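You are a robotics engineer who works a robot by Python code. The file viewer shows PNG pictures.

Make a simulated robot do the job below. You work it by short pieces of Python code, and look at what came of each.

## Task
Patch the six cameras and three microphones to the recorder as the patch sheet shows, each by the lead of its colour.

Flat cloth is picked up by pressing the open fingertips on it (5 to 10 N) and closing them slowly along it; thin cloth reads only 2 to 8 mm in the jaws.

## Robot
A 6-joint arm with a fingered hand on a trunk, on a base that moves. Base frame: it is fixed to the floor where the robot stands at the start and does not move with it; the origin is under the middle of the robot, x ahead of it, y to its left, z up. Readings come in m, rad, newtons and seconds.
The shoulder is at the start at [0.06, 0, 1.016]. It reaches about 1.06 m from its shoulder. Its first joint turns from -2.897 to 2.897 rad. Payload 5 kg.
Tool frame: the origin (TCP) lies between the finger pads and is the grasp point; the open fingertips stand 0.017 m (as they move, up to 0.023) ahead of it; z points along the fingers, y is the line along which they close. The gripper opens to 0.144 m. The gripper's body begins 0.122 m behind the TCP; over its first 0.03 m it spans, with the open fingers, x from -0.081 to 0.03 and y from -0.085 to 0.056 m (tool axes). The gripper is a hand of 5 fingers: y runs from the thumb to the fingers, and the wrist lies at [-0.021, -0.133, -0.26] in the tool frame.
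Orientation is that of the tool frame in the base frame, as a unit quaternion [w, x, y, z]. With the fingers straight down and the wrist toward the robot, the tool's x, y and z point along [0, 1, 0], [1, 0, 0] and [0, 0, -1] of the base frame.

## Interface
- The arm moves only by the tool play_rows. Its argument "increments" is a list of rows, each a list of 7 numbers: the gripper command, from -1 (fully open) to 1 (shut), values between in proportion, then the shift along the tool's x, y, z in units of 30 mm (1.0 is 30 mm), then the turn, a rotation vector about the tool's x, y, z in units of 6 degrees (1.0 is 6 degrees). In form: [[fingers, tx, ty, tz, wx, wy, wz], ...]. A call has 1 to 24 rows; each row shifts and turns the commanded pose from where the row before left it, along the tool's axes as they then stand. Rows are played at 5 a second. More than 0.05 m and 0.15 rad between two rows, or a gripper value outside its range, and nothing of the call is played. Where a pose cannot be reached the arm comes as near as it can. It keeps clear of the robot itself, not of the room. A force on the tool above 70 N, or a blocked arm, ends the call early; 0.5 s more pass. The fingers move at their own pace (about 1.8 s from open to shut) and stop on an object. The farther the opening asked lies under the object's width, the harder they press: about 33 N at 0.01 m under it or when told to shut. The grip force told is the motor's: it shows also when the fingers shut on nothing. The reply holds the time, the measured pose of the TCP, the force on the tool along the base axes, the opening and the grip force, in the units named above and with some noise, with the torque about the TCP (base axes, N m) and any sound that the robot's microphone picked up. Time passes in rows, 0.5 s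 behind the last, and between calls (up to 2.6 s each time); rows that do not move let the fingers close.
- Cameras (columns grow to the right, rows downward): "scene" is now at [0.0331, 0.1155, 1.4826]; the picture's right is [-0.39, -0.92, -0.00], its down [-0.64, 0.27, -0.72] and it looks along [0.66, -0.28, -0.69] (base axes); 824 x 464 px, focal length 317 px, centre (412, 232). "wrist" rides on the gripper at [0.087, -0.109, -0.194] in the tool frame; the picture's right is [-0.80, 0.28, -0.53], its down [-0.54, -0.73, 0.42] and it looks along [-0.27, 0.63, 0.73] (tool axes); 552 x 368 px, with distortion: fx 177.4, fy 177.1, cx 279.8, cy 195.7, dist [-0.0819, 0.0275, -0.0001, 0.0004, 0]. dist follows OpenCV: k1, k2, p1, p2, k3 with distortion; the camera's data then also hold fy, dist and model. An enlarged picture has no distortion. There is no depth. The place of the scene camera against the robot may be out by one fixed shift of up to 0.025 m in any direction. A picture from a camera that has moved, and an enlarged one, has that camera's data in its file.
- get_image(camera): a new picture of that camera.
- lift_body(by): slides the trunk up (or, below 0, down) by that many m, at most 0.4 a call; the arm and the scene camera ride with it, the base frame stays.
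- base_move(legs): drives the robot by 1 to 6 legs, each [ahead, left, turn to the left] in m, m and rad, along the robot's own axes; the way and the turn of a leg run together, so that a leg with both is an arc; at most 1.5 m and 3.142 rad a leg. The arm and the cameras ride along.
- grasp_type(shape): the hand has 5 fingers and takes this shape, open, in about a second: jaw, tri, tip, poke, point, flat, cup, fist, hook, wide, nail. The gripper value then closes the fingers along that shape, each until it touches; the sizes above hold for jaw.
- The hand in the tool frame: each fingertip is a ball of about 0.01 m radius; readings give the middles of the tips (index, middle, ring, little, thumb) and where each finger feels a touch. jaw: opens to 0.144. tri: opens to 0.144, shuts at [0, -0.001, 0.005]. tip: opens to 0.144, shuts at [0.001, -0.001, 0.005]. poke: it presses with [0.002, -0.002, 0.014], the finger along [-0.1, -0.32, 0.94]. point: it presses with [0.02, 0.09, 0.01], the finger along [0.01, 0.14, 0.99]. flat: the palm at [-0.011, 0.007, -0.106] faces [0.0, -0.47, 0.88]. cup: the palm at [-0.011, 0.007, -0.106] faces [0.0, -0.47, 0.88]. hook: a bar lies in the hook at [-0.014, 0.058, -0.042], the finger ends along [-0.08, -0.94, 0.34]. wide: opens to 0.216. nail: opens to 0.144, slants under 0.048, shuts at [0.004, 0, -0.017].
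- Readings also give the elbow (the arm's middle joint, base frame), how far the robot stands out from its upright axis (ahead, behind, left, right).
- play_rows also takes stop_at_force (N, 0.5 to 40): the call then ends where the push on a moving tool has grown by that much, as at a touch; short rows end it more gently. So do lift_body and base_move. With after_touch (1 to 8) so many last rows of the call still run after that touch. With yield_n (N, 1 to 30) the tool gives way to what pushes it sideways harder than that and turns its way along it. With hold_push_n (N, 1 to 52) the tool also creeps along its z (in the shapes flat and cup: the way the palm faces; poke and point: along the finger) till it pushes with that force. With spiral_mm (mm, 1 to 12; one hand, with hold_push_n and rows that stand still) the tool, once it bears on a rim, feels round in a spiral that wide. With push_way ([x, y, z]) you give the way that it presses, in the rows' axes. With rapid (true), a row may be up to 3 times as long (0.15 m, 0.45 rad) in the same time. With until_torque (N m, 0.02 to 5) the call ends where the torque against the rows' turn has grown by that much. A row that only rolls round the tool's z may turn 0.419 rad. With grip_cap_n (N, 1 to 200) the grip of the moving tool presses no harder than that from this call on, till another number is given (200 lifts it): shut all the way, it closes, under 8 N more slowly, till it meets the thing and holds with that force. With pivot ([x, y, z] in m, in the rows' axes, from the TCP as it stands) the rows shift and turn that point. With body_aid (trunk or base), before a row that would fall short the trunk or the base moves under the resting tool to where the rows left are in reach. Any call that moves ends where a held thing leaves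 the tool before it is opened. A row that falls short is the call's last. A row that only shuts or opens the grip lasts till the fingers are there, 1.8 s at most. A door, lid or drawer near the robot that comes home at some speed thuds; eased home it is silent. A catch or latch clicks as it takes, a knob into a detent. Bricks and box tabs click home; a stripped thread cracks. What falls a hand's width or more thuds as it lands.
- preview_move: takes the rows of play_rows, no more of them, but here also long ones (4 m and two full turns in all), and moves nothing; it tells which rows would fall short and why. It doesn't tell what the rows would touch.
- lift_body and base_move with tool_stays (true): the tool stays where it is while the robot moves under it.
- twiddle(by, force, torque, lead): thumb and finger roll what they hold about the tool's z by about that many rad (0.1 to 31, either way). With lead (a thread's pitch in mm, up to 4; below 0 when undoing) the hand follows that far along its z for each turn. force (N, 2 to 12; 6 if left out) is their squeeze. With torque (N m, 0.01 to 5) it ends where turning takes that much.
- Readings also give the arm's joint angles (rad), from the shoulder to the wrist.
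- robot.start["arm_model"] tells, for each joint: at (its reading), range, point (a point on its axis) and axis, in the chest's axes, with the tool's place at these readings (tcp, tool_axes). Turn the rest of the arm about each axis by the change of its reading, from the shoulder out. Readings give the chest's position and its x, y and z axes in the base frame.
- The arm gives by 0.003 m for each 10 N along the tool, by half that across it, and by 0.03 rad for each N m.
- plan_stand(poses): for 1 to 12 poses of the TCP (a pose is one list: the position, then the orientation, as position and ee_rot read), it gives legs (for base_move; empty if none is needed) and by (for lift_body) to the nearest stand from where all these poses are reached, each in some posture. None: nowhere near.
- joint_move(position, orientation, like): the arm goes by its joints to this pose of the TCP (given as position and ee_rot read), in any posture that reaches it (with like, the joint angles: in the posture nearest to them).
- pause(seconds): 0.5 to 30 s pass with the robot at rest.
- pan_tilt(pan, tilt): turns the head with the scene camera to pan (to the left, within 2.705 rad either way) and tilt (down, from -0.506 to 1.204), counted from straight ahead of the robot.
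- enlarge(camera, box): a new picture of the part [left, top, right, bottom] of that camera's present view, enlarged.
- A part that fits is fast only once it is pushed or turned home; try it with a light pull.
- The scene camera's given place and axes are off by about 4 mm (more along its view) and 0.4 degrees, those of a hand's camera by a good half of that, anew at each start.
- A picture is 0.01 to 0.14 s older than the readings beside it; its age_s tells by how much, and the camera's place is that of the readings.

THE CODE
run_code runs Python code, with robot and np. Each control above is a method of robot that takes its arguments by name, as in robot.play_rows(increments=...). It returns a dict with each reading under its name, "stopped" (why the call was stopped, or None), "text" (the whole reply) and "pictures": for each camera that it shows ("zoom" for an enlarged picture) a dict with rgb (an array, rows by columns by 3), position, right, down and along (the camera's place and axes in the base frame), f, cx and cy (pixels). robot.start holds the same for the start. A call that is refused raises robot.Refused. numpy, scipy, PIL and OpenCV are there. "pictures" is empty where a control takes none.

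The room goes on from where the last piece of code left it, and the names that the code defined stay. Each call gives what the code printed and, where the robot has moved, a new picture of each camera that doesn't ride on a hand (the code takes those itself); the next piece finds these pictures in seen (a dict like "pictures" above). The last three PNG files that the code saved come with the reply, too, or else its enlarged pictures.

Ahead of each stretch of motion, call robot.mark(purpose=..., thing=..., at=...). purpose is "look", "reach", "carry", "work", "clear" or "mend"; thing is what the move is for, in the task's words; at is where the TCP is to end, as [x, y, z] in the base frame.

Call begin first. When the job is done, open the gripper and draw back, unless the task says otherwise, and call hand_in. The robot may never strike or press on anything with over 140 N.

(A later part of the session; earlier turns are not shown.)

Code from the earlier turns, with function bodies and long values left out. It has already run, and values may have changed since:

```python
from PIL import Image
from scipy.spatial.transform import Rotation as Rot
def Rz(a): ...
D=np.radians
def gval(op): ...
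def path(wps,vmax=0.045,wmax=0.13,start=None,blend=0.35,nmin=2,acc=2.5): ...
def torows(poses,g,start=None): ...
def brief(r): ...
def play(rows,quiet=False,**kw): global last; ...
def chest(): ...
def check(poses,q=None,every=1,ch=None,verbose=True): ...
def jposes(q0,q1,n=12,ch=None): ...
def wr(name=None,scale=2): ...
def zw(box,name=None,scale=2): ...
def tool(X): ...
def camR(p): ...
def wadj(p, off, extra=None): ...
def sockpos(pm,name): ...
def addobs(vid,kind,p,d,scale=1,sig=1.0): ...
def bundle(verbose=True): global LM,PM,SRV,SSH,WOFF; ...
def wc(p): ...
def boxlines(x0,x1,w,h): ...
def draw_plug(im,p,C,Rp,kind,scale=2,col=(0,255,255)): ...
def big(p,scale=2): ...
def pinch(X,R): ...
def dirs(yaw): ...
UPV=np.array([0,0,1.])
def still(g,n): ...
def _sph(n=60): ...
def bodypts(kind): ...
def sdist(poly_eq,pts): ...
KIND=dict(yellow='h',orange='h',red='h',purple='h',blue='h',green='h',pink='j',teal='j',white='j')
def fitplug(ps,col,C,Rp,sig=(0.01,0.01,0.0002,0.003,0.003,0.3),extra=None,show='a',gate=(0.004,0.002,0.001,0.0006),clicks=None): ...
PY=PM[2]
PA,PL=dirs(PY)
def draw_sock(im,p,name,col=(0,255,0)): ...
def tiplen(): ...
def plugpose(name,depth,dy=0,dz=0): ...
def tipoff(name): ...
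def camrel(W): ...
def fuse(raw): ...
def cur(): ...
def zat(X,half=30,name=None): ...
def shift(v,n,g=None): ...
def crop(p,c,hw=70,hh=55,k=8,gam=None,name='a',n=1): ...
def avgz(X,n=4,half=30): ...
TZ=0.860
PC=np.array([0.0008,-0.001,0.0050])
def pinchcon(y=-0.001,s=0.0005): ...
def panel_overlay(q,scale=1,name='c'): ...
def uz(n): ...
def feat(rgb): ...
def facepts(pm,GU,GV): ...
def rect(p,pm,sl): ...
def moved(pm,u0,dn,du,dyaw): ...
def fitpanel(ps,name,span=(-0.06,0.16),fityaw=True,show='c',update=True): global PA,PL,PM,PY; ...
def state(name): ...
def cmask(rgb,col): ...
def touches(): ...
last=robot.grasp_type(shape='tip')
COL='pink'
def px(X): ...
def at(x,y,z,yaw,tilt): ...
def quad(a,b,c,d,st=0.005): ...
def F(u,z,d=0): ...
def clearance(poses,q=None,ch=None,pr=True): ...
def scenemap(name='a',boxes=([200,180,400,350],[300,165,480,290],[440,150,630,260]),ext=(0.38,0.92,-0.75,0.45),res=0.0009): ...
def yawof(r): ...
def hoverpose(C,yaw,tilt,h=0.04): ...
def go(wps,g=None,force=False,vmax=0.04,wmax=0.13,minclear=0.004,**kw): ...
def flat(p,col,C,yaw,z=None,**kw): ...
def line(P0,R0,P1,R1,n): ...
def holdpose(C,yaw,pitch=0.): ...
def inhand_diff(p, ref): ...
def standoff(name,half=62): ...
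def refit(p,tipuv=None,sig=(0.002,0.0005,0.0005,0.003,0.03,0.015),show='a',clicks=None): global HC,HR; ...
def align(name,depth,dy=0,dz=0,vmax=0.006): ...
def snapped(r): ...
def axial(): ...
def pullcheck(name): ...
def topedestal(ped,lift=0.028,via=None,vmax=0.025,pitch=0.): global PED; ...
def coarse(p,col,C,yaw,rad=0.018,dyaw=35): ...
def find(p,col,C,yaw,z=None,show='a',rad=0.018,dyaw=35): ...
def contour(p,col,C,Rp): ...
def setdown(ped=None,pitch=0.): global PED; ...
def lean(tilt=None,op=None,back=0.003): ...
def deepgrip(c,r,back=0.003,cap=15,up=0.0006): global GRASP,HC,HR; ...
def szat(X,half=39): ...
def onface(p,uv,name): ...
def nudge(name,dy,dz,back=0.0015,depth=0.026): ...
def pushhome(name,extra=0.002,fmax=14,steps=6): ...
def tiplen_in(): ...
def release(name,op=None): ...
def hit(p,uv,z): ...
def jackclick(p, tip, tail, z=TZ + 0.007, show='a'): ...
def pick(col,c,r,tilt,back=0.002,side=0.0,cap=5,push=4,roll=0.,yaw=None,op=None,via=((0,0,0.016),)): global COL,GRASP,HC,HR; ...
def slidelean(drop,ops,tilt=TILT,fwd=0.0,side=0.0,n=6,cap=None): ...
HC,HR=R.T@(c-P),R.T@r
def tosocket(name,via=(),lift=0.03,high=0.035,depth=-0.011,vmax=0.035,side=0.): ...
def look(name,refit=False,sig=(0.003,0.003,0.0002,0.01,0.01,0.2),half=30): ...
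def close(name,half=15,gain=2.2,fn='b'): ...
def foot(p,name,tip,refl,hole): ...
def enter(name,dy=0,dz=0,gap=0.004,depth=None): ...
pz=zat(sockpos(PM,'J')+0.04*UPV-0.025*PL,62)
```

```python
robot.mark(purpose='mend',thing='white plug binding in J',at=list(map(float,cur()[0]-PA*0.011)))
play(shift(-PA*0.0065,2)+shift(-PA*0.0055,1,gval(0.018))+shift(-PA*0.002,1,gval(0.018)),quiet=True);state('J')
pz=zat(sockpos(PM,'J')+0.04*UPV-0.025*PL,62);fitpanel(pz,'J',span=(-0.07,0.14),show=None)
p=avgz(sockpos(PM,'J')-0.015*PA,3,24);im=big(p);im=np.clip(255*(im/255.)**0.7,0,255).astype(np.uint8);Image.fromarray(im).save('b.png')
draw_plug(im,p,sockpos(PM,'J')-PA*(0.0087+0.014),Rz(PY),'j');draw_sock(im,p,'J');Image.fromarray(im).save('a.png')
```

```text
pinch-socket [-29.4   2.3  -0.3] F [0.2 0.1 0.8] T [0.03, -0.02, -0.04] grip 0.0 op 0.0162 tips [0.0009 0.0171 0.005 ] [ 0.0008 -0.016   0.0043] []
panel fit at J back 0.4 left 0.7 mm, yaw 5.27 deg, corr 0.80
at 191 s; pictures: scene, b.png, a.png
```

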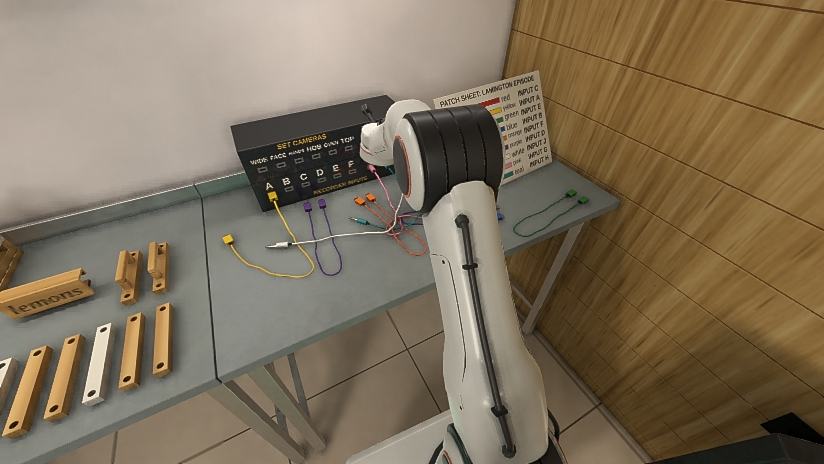

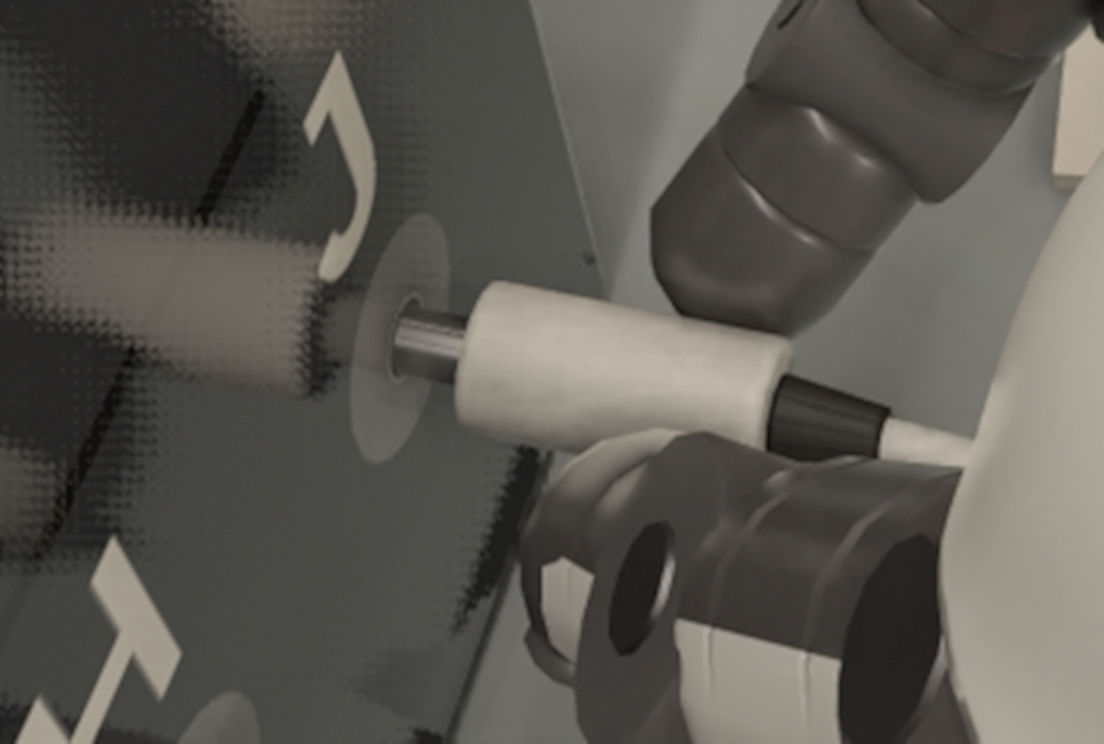

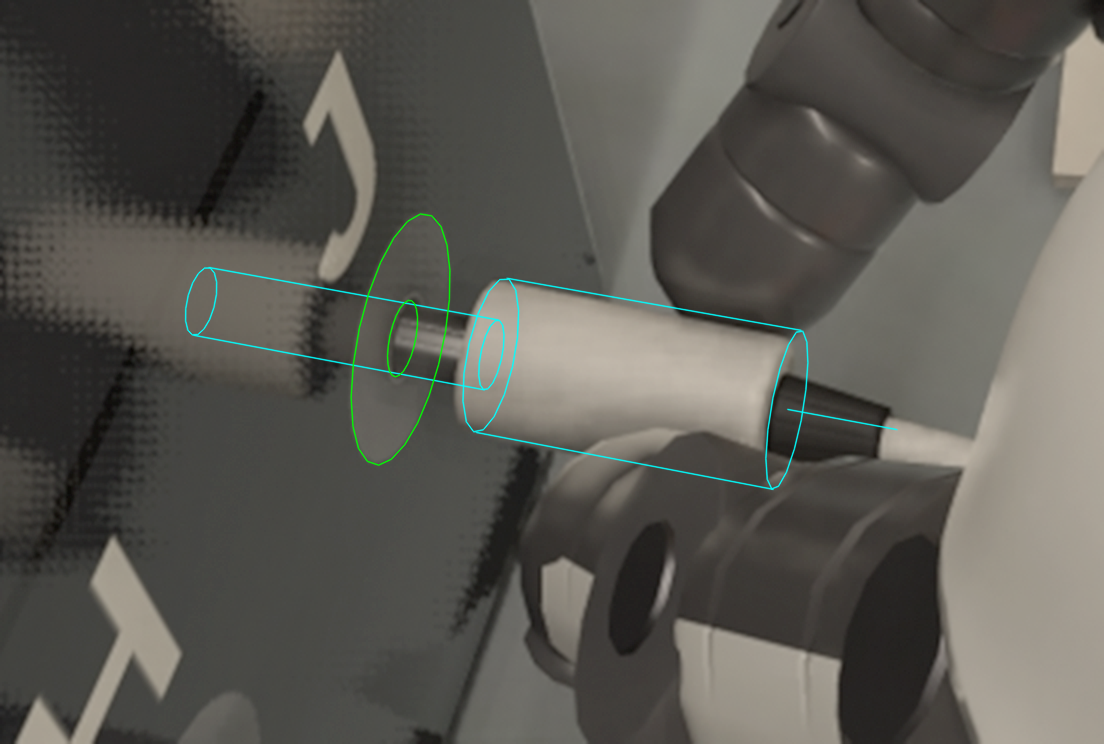

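```python
robot.mark(purpose='work',thing='white plug home into J',at=list(map(float,cur()[0]+PA*0.01)))
play(shift(PA*0.0015,1,1)+still(1,1),grip_cap_n=17,quiet=True);state('J')
def press(name,first=0.006,step=0.002,n=6,fmax=14):
    ok=False
    for i in range(n):
        B=np.array([PA,PL,UPV]);F=B@np.array(last['ft_force']);d=first if i==0 else step
        cor=np.clip(F[1:]*np.where(np.abs(F[1:])>1.0,0.0004,0),-0.001,0.001)
        r_=play(shift(PA*d+PL*cor[0]+UPV*cor[1],max(1,int(round(d/0.003)))),quiet=True);state(name);ok=snapped(r_)
        if ok or -axial()>fmax: break
    print('snap' if ok else 'NO SNAP');return ok
ok=press('J')
if ok: print('holds',pullcheck('J'))
pc=close('J',half=24,gain=1.5)
```

```text
pinch-socket [-29.3   2.1  -0.4] F [-0.9  0.9  0.3] T [0.03, 0.01, -0.04] grip 17.1 op 0.0094 tips [0.0017 0.0157 0.0069] [-0.0003 -0.014   0.0043] []
pinch-socket [-27.8   1.7   0.9] F [-12.2   2.7   3. ] T [0.03, 0.04, -0.06] grip 17.4 op 0.0083 tips [0.0016 0.0145 0.0056] [-0.0008 -0.0136  0.004 ] []
pinch-socket [-25.    2.5   0.5] F [-10.6  -0.6   1.7] T [0.01, 0.02, -0.08] grip 16.7 op 0.0082 tips [0.0015 0.0158 0.0068] [-0.0008 -0.0136  0.004 ] []
pinch-socket [-23.1   2.5   1.4] F [-9.  -0.8  0.2] T [0.01, 0.07, -0.05] grip 17.0 op 0.008 tips [0.0015 0.0158 0.0068] [-0.0008 -0.0136  0.004 ] []
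pinch-socket [-20.6   2.6   0.2] F [-9.5 -0.2  0.7] T [-0.02, 0.07, -0.04] grip 16.6 op 0.008 tips [0.0015 0.0158 0.0068] [-0.0008 -0.0136  0.004 ] ['heard: snap']
snap
pinch-socket [-21.4   2.2   1.2] F [ 2.1 -1.4  0.3] T [-0.04, 0.01, 0.02] grip 17.0 op 0.008 tips [0.0015 0.0158 0.0068] [ 0.0015 -0.0134  0.0043] []
holds True
at 196 s; pictures: scene, b.png
```

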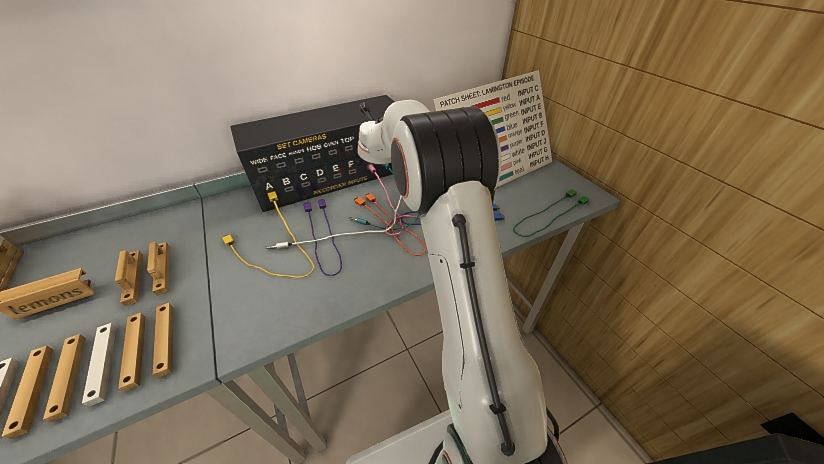

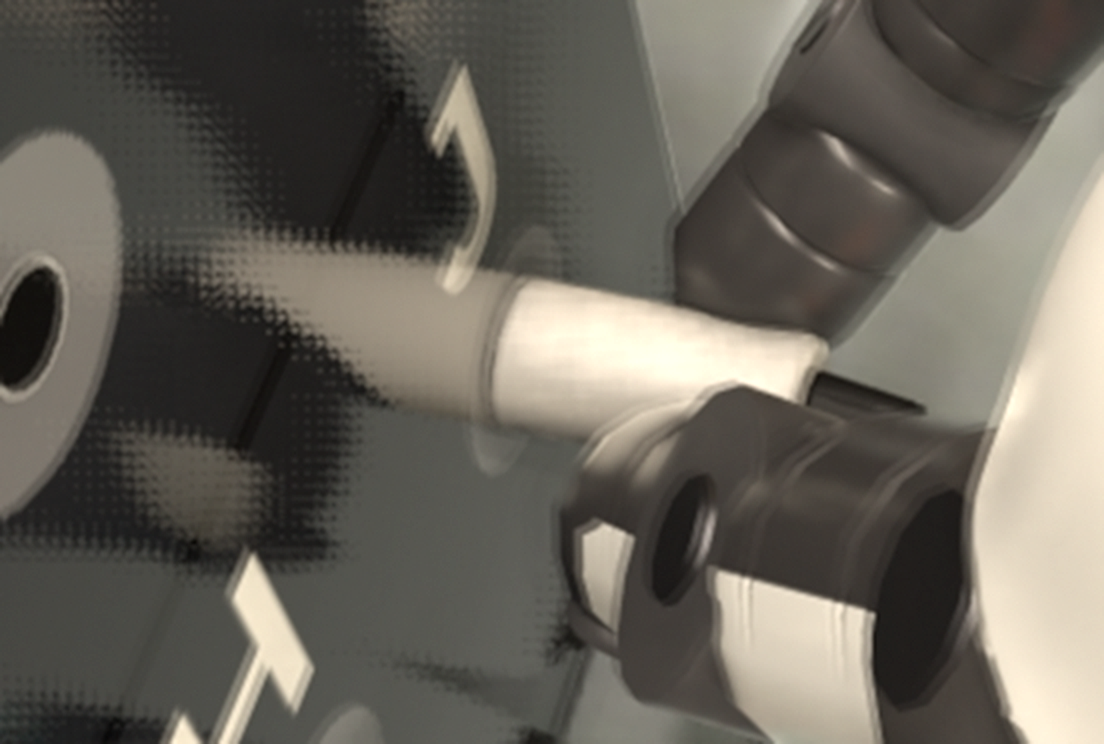

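```python
s=szat(np.array([0.70,-0.02,TZ]),30)
tl=find(s,'teal',np.array([0.69,0.0,0]),D(45),show='a',rad=0.025)
hv=hoverpose(tl[0],yawof(tl[1]),D(5),0.04);clearance([hv,pinch(tl[0]+0.005*UPV,hv[1])])
```

```text
coarse score 0.82 moved mm [ 3.  -1.5  0. ]
teal centre [ 0.6934 -0.0015  0.867 ] yaw,pitch(down+),roll [44.  0. -0.] n [344] rms mm [0.29] moved mm [ 0.3 -0.3 -0. ]
ikerr 0.0000 maxdj 0.10 q [-0.12  0.33  0.    1.85 -1.01  0.75  1.35] j2min 0.24 {'table': (0.02, 'iDIP', 1)}
at 196 s; pictures: a.png
```

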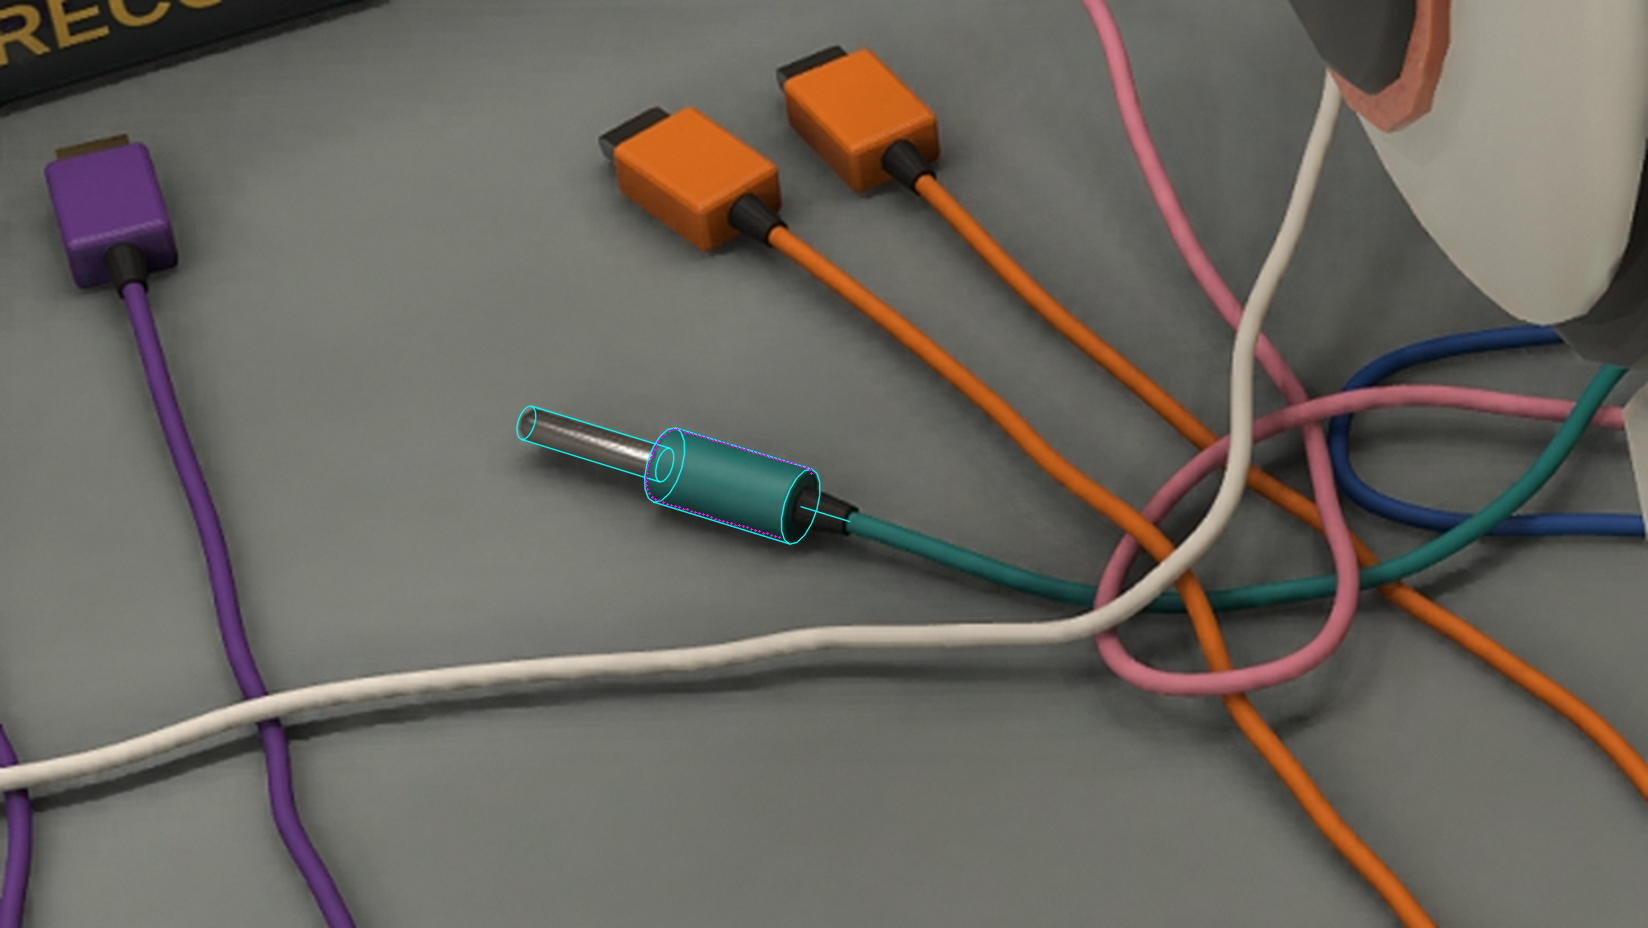

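```python
w=release('J')
robot.mark(purpose='reach',thing='teal lead, second plug',at=list(map(float,hv[0])))
r_=go([w,at(0.77,-0.13,0.975,12,30),at(0.69,-0.03,0.945,34,12),hv],g=gval(0.021),quiet=True)
p=zat(tl[0],40);c,r=find(p,'teal',tl[0],yawof(tl[1]),rad=0.008,dyaw=12)
```

```text
ikerr 0.0000 maxdj 0.15 q [-0.13  0.24  0.    1.86 -0.96  0.82  1.25] j2min 0.22 {'sheet': (0.037, 'mMCP', 1), 'panel': (0.02, 'ttip', 0)}
   coarse score 0.88 moved mm [ 0.6 -0.3  0. ]
teal centre [ 0.6951 -0.0018  0.867 ] yaw,pitch(down+),roll [44.3 -0.  -0. ] n [350] rms mm [0.38] moved mm [ 0.8 -0.7 -0. ]
at 200 s; pictures: scene, a.png
```

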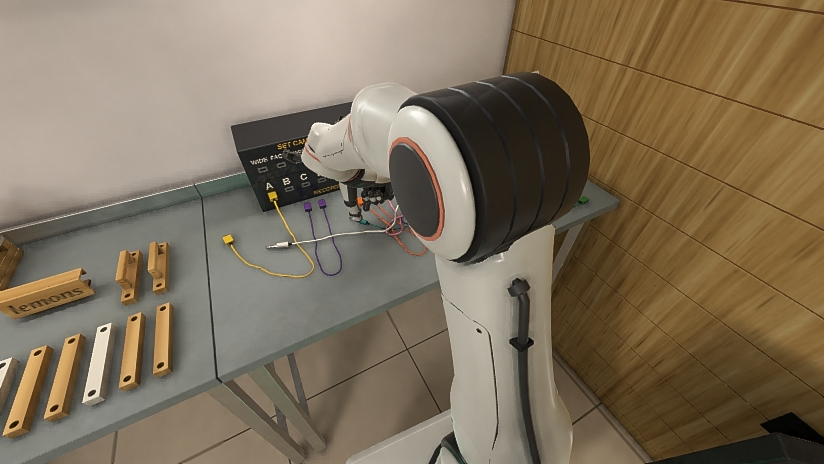

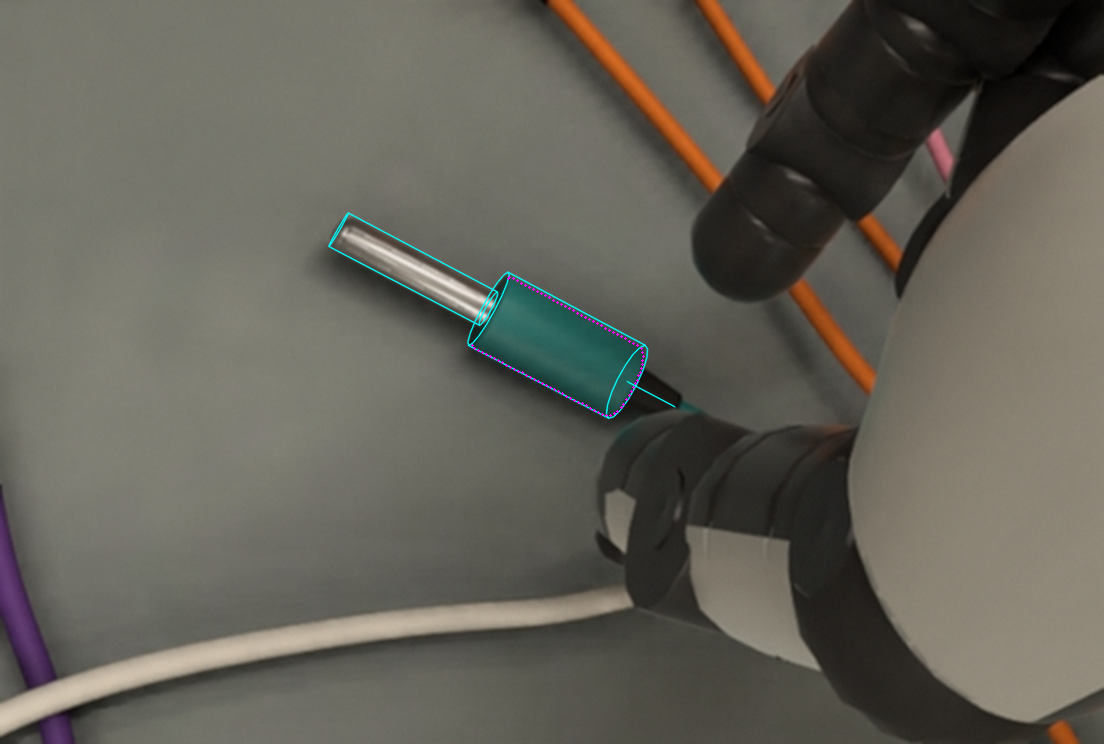

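```python
pick('teal',c,r,D(5),back=0.004)
ped=(np.array([0.7785,-0.0194,0.866]),Rz(D(16)))
p=topedestal(ped,lift=0.02,vmax=0.03);print(last['ft_force'],last['fingertips'][0],last['fingertips'][4])
```

```text
ikerr 0.0000 maxdj 0.03 q [-0.11  0.32  0.    1.85 -1.    0.74  1.33] j2min 0.26 {'table': (0.025, 'iDIP', 3)}
   tips [[0.7062, -0.0205, 0.872], [0.6767, 0.0094, 0.8741]] touch [(0, [0.7114, -0.0194, 0.8608])]
   pinch height 0.0131 xy error [-0.6  0.1]
t 203.8 | position [0.6913, -0.006, 0.8779] | ee_rot [-0.015, 0.927, 0.374, 0.042] | ft_force [0.0, -0.5, 3.5] | ft_torque [0.02, -0.02, 0.02] | opening 0.0056 | finger_force 4.7 | joint angles [-0.117, 0.326, 0.0, 1.855, -1.014, 0.742, 1.354]
   > mean force: [0.19, 0.14, 3.34]
   > touch: [[0.0019, 0.0078, 0.0098], -, -, -, [0.0001, -0.0066, 0.0085]]
   > joints allow a turn about the tool's z of: [2.269, -0.524]
   tips [0.0009, 0.0144, 0.0056] [-0.0001, -0.0142, 0.0041] stopped: None
   tips [[0.7023, -0.0154, 0.8725], [0.6816, 0.0044, 0.8738]] touch [(0, [0.6987, -0.0097, 0.8683]), (4, [0.6874, -0.0007, 0.8694])]
   in hand [ 0.0045 -0.001   0.0114]
ikerr 0.0000 maxdj 0.15 q [-0.15  0.65  0.    1.31 -1.08  1.31  1.41] j2min 0.31 {'panel': (0.042, 'camera', 6), 'table': (0.032, 'iDIP', 0)}
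t 205.7 | position [0.7741, -0.0214, 0.892] | ee_rot [-0.005, 0.99, 0.136, 0.042] | ft_force [0.7, -0.1, -0.4] | ft_torque [0.02, 0.03, -0.01] | opening 0.0054 | finger_force 4.4 | joint angles [-0.148, 0.66, 0.0, 1.306, -1.084, 1.316, 1.408]
   > touch: [[0.0007, 0.0057, 0.0082], -, -, -, [0.0, -0.006, 0.0071]]
   > joints allow a turn about the tool's z of: [0.698, -1.047]
   tips [0.0009, 0.0144, 0.0056] [-0.0001, -0.0142, 0.0041] stopped: None
   tips [[0.7793, -0.0349, 0.8865], [0.7705, -0.0077, 0.8879]] touch [(0, [0.777, -0.0265, 0.8839]), (4, [0.7731, -0.0155, 0.8849])]
   over pedestal by mm [0.8 0.6 2.5]
[0.7, -0.1, -0.4] [0.0009, 0.0144, 0.0056] [-0.0001, -0.0142, 0.0041]
at 206 s; pictures: scene, a.png
```

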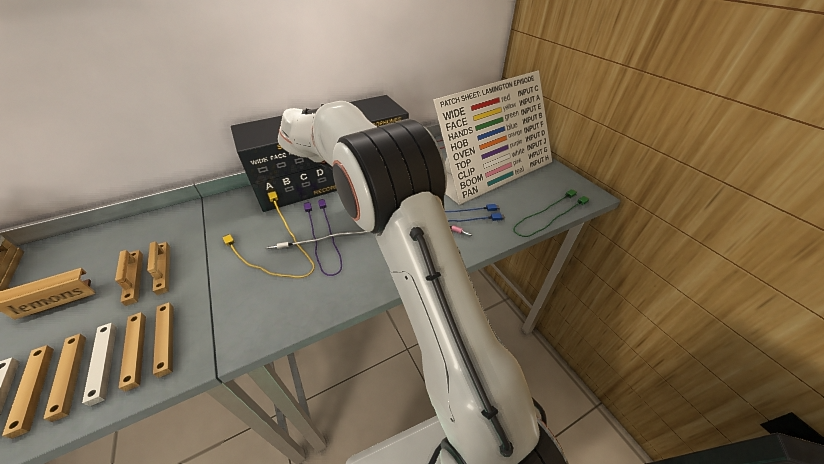

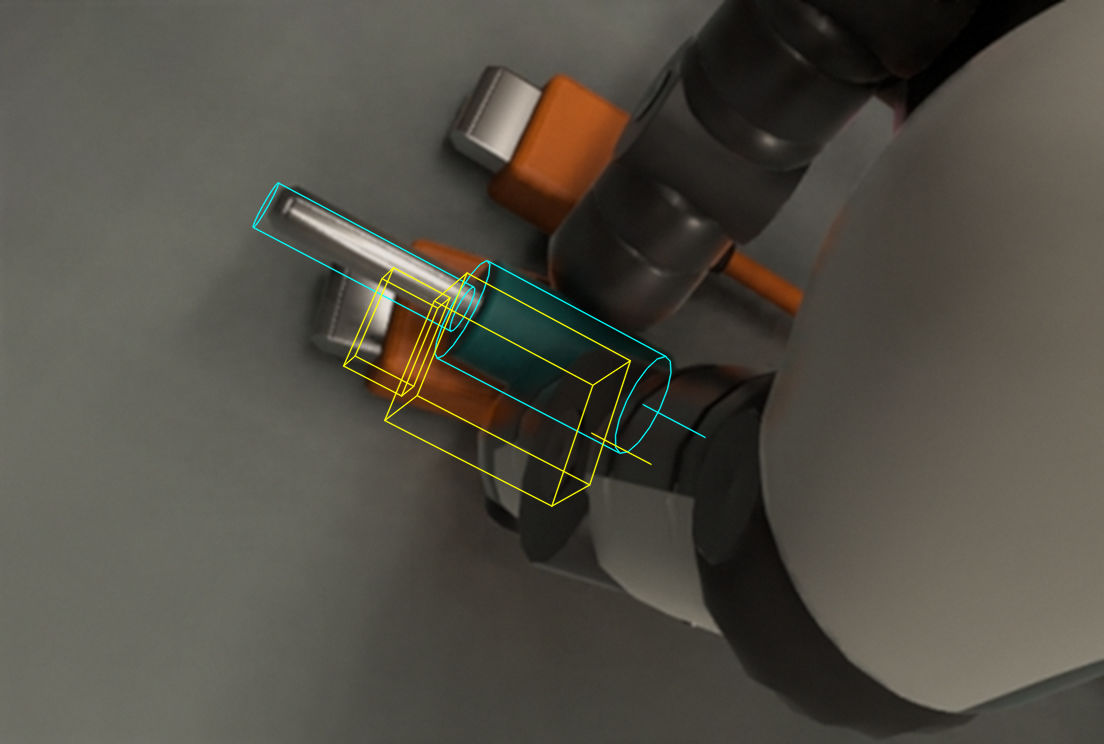

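```python
def rest(dxy=(0,0),force=2.0):
    global PED
    Cp,py=PED;pa,pl=dirs(py);Cp=Cp+pa*dxy[0]+pl*dxy[1];PED=(Cp,py);P,R=cur();e=Cp-(P+R@HC);h=-e[2];e[2]=0
    rows=(shift(e,1) if np.linalg.norm(e)>0.0012 else [])+shift(-UPV*(h+0.005),max(2,int((h+0.005)/0.002)))
    r_=play(rows,stop_at_force=force,quiet=True);P,R=cur();h=(P+R@PC-Cp)[2];F=last['ft_force'][2]
    print('   rest: stopped',bool(r_['stopped']),'pinch above axis mm %.1f'%(h*1000),'Fz',F,'tips',last['fingertips'][0],last['fingertips'][4]);return h,F
h,F=rest((0.004,-0.001))
p=slidelean(h-max(F,0)/1900+0.0012,[None,None,0.0115])
```

```text
rest: stopped True pinch above axis mm 5.4 Fz 1.0 tips [0.0009, 0.0144, 0.0056] [-0.0001, -0.0142, 0.0041]
ikerr 0.0000 maxdj 0.30 q [-0.11  0.43  0.    1.89 -1.6   0.62  2.68] j2min 0.43 {'panel': (0.045, 'camera', 0), 'table': (0.023, 'iDIP', 5)}
   tips [[0.7836, -0.0369, 0.8816], [0.7723, -0.007, 0.882]] touch [(0, [0.782, -0.0336, 0.8742]), (4, [0.7771, -0.0169, 0.8791])]
   F [-1.0, -0.9, 4.4] grip 4.4 pinch-ped [-4.2 -0.8  1.6]
at 209 s; pictures: scene, b.png, a.png
```

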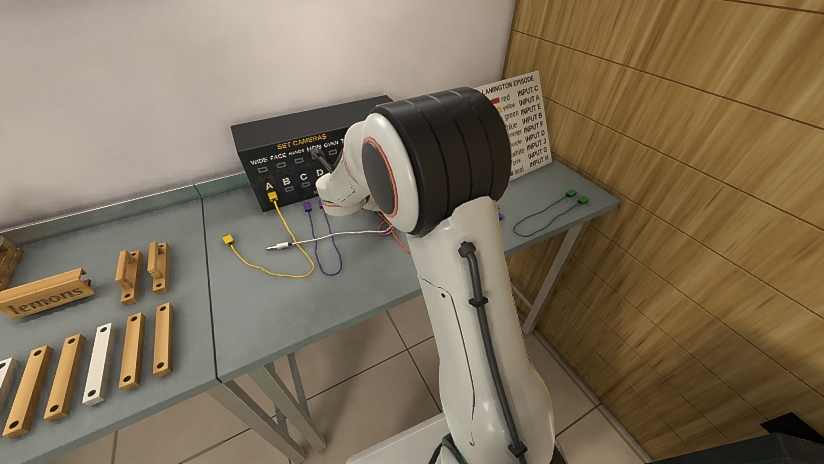

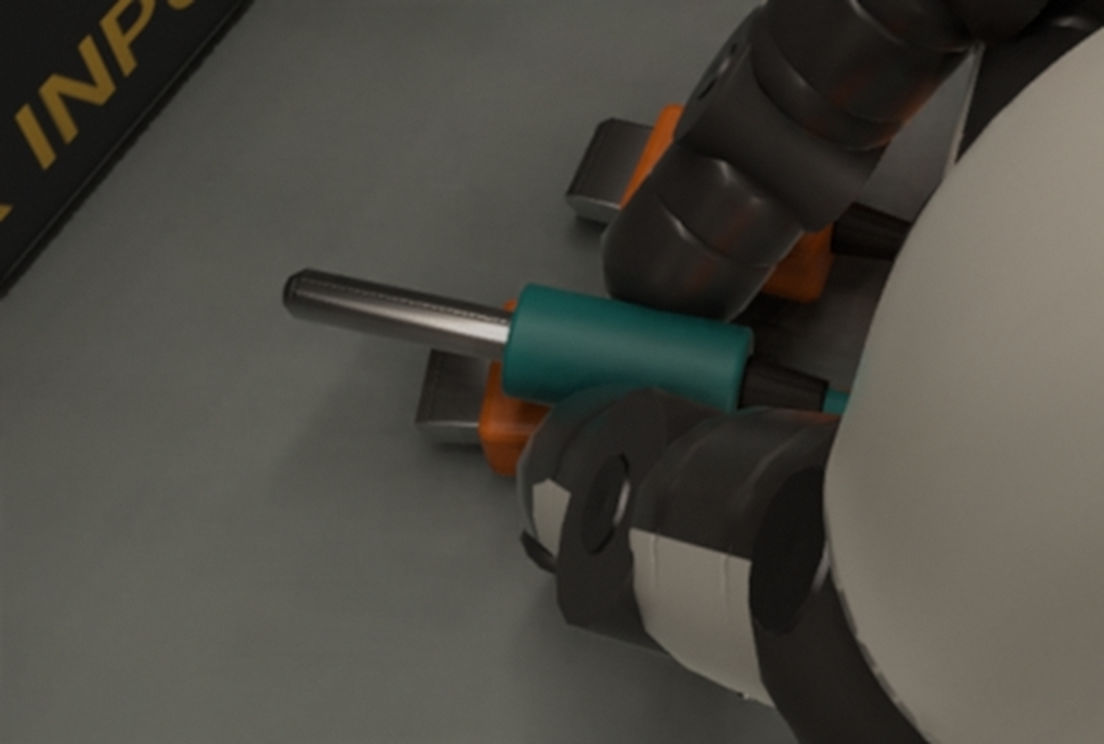

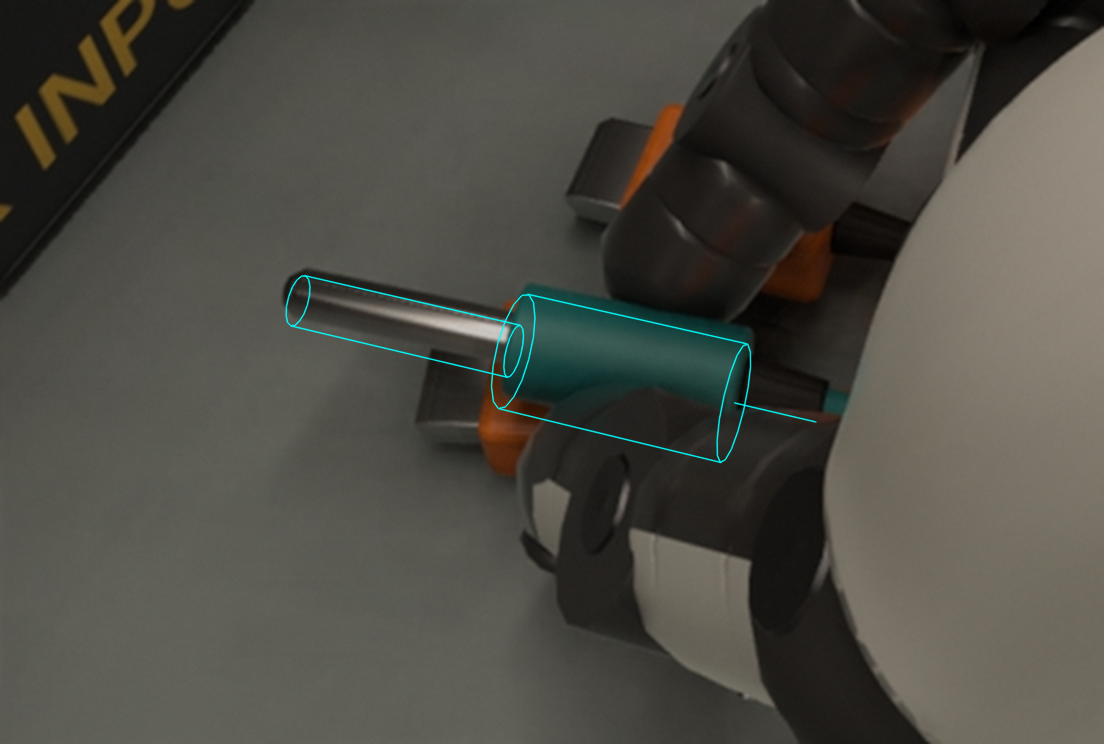

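```python
play(still(1,2),grip_cap_n=15,quiet=True);touches()
Cp,py=PED;p=avgz(Cp+0.008*dirs(py)[0],3,26);im=big(p);Image.fromarray(np.clip(255*(im/255.)**0.7,0,255).astype(np.uint8)).save('b.png')
c,r=fitplug(p,COL,Cp,Rz(py),sig=(0.004,0.003,0.0004,0.001,0.05,0.1),gate=(0.003,0.0012,0.0006))
```

```text
tips [[0.7837, -0.0353, 0.8818], [0.7739, -0.0088, 0.8814]] touch [(0, [0.7822, -0.03, 0.8775]), (4, [0.7767, -0.0159, 0.8791])]
teal centre [ 0.7837 -0.0202  0.8786] yaw,pitch(down+),roll [24.9 -7.6 -0.6] n [427] rms mm [0.25] moved mm [ 1.3 -1.2 -0.4]
at 210 s; pictures: scene, b.png, a.png
```

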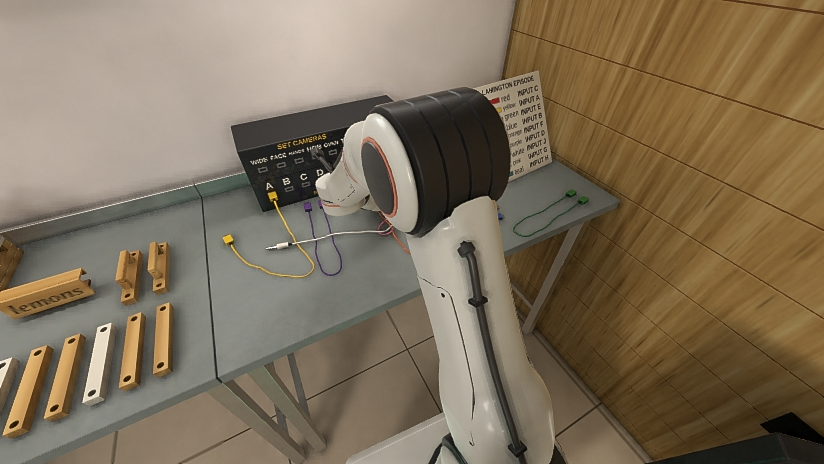

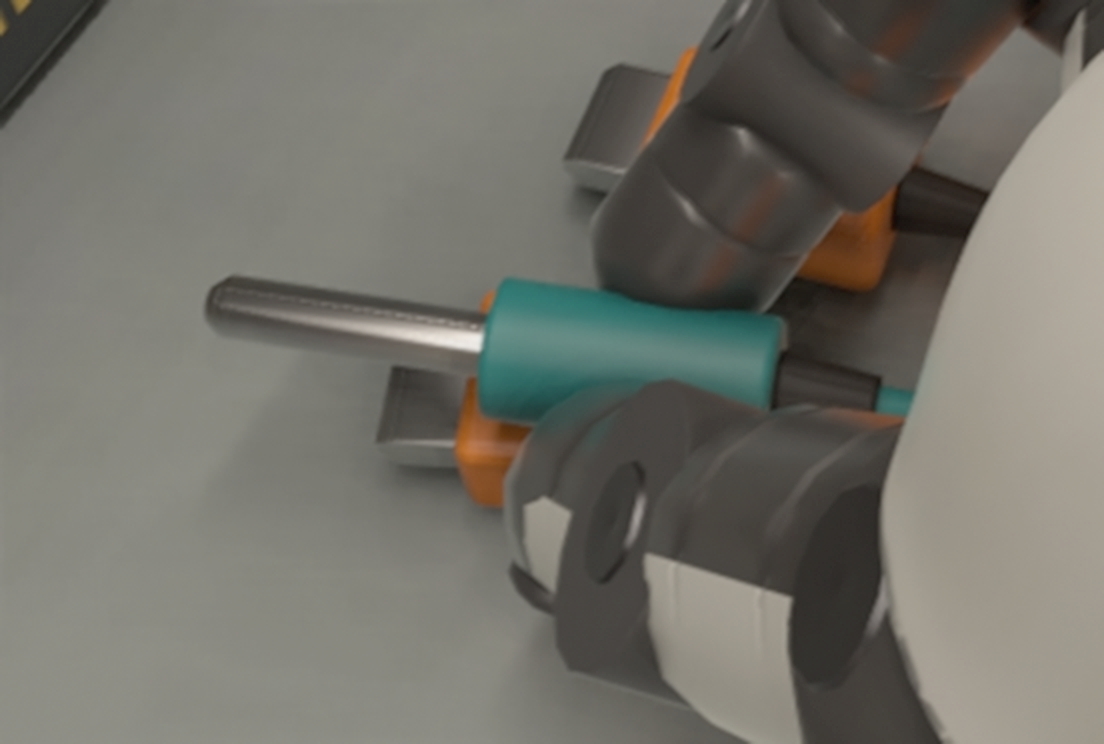

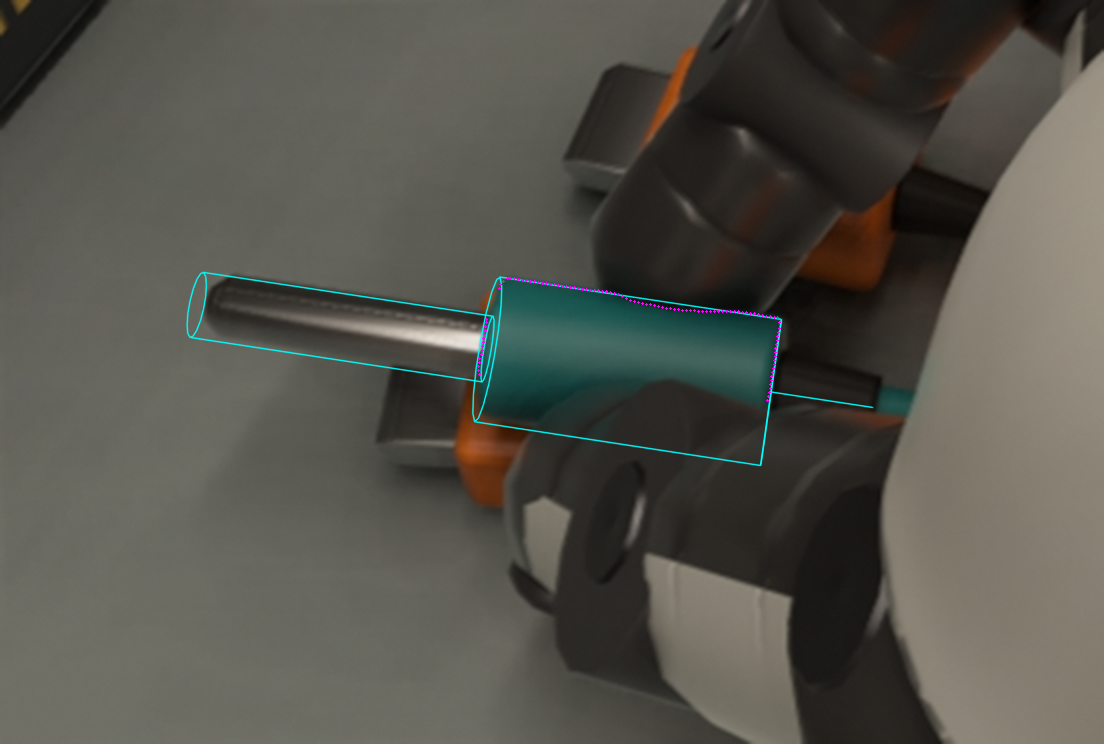

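```python
c,r=fitplug(p,COL,Cp,Rz(py),sig=(0.004,0.003,0.0004,0.001,0.05,0.1),gate=(0.003,0.0012,0.0006),clicks=[(0,[tiplen()-0.0005,0,0],(220,306))]*8)
c2,r2=fitplug(p,COL,Cp,Rz(py),sig=(0.004,0.003,0.0004,0.001,0.001,0.1),gate=(0.003,0.0012,0.0006),clicks=[(0,[tiplen()-0.0005,0,0],(220,306))]*8,show='b')
P,R=cur();mid=np.array(last['fingertips'])[[0,4]].mean(0)@R.T+P;print('tips mid',(r.T@(mid-c)*1000).round(1))
```

```text
teal centre [ 0.783  -0.0202  0.879 ] yaw,pitch(down+),roll [21.5 -2.  -0.1] n [355] rms mm [0.28] moved mm [ 0.6 -1.  -0. ]
teal centre [ 0.7837 -0.02    0.8788] yaw,pitch(down+),roll [20.4  0.   0. ] n [335] rms mm [0.32] moved mm [ 1.4 -1.  -0.2]
tips mid [-4.1  0.2  2.8]
at 210 s; pictures: a.png, b.png
```

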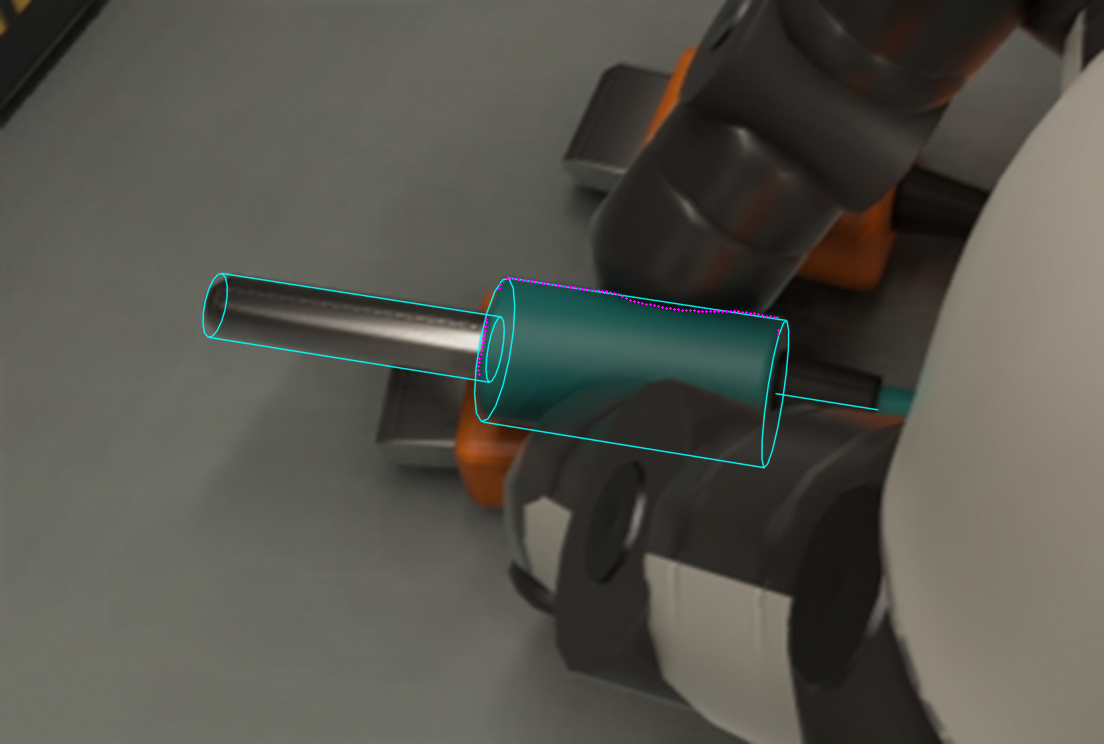

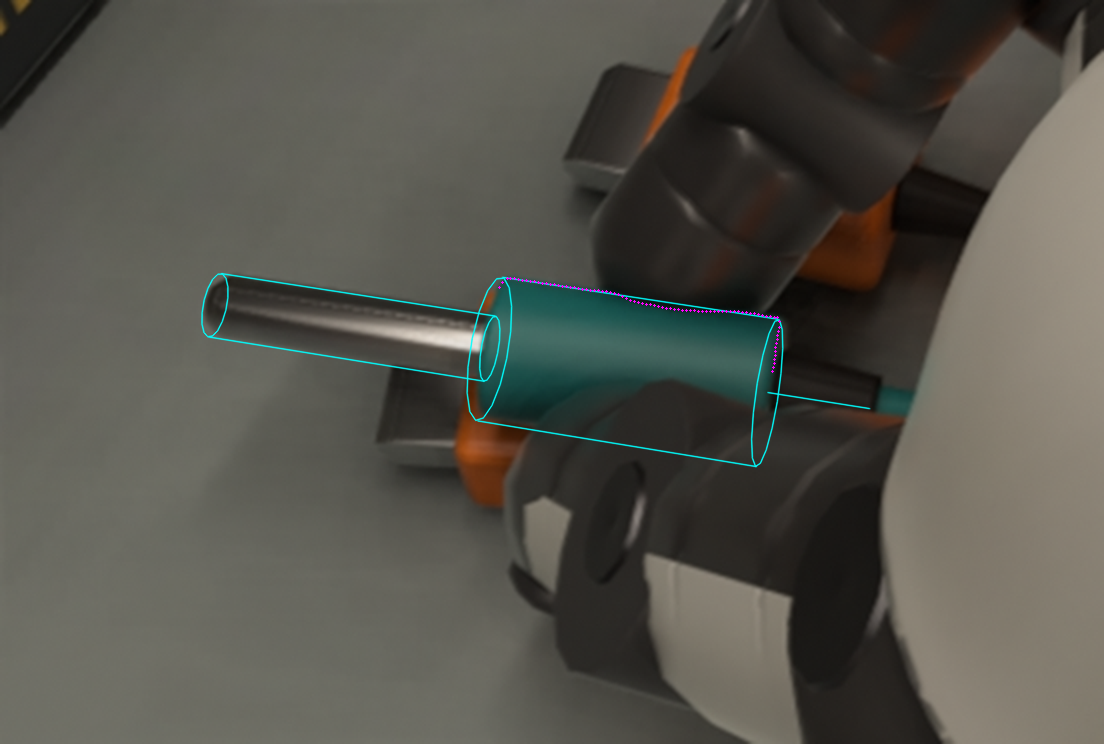

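```python
c,r=fitplug(p,COL,Cp,Rz(py)@Rot.from_rotvec([0,D(-3.5),0]).as_matrix(),sig=(0.004,0.003,0.0004,0.001,0.001,0.1),gate=(0.003,0.0012,0.0006),clicks=[(0,[tiplen()-0.0005,0,0],(220,306))]*8,show=None)
P,R=cur();HC,HR=R.T@(c-P),R.T@r
p,c,r=tosocket('PAN',via=[holdpose([0.79,-0.07,0.965],D(10))],high=0.004,side=0.035)
```

```text
teal centre [ 0.7829 -0.0204  0.8787] yaw,pitch(down+),roll [22.2 -3.5 -0.4] n [351] rms mm [0.31] moved mm [ 0.4 -1.1 -0.3]
ikerr 0.0000 maxdj 0.17 q [ 0.09  0.5   0.    1.42 -1.16  0.93  1.98] j2min 0.37 {'sheet': (0.022, 'iMCP', 8), 'panel': (0.045, 'ttip', 8), 'table': (0.038, 'iDIP', 0)}
None
pinch-socket [-58.6   1.4   1.1] F [-0.9  0.3  1.1] T [0.06, -0.02, -0.01] grip 6.3 op 0.0084 tips [0.002  0.0138 0.0056] [ 0.0013 -0.0149  0.0046] []
panel fit at PAN back 0.4 left -0.1 mm, yaw 5.10 deg, corr 0.73
tip-socket mm [-11.7  -0.4  -0.8]
at 212 s; pictures: scene, c.png, a.png
```

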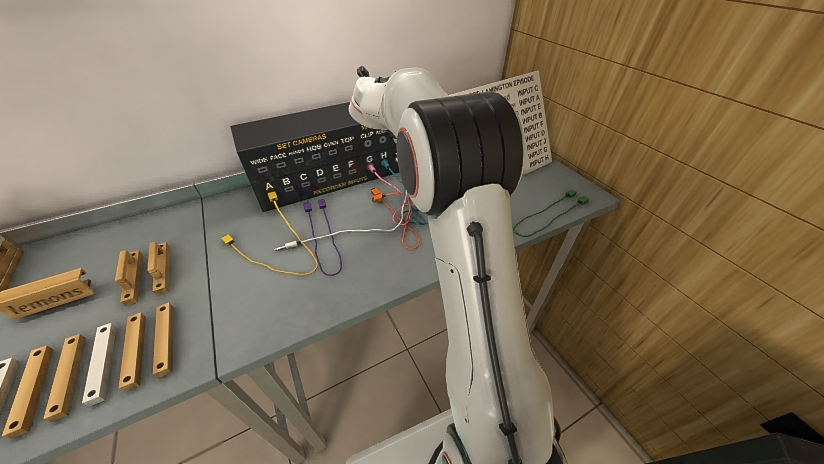

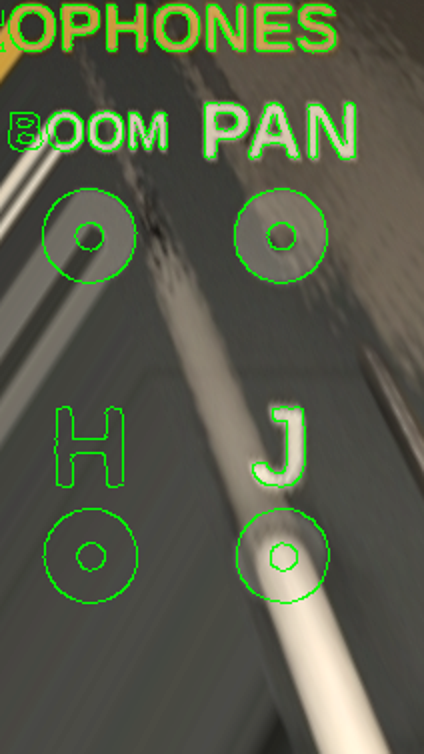

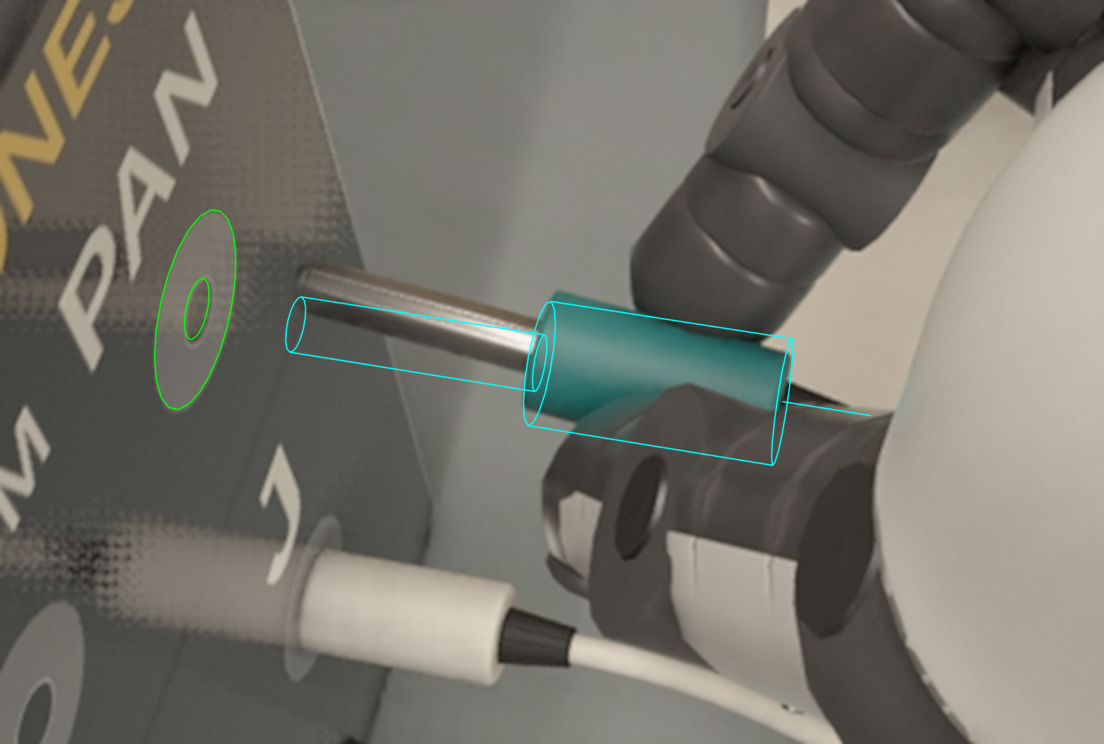

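```python
c,r=refit(p,(310,286),sig=(0.002,0.0008,0.0005,0.003,0.04,0.12),show='b');print(tipoff('PAN'))
print(Rot.from_matrix(Rz(PY).T@r).as_euler('ZYX',degrees=True))
clearance([plugpose('PAN',-0.004),plugpose('PAN',0.03)])
```

```text
teal centre [ 0.8328 -0.1885  0.9944] yaw,pitch(down+),roll [-0.6 -3.2  0.3] n [344] rms mm [0.27] moved mm [-0.   0.3 -0.2]
[-11.9654  -4.4756   1.4134]
[-5.6751 -3.2244  0.3267]
ikerr 0.0000 maxdj 0.16 q [ 0.1   0.62  0.    1.22 -1.04  0.95  1.73] j2min 0.52 {'sheet': (0.018, 'mMCP', 0), 'panel': (0.005, 'itip', 1)}
at 212 s; pictures: b.png
```

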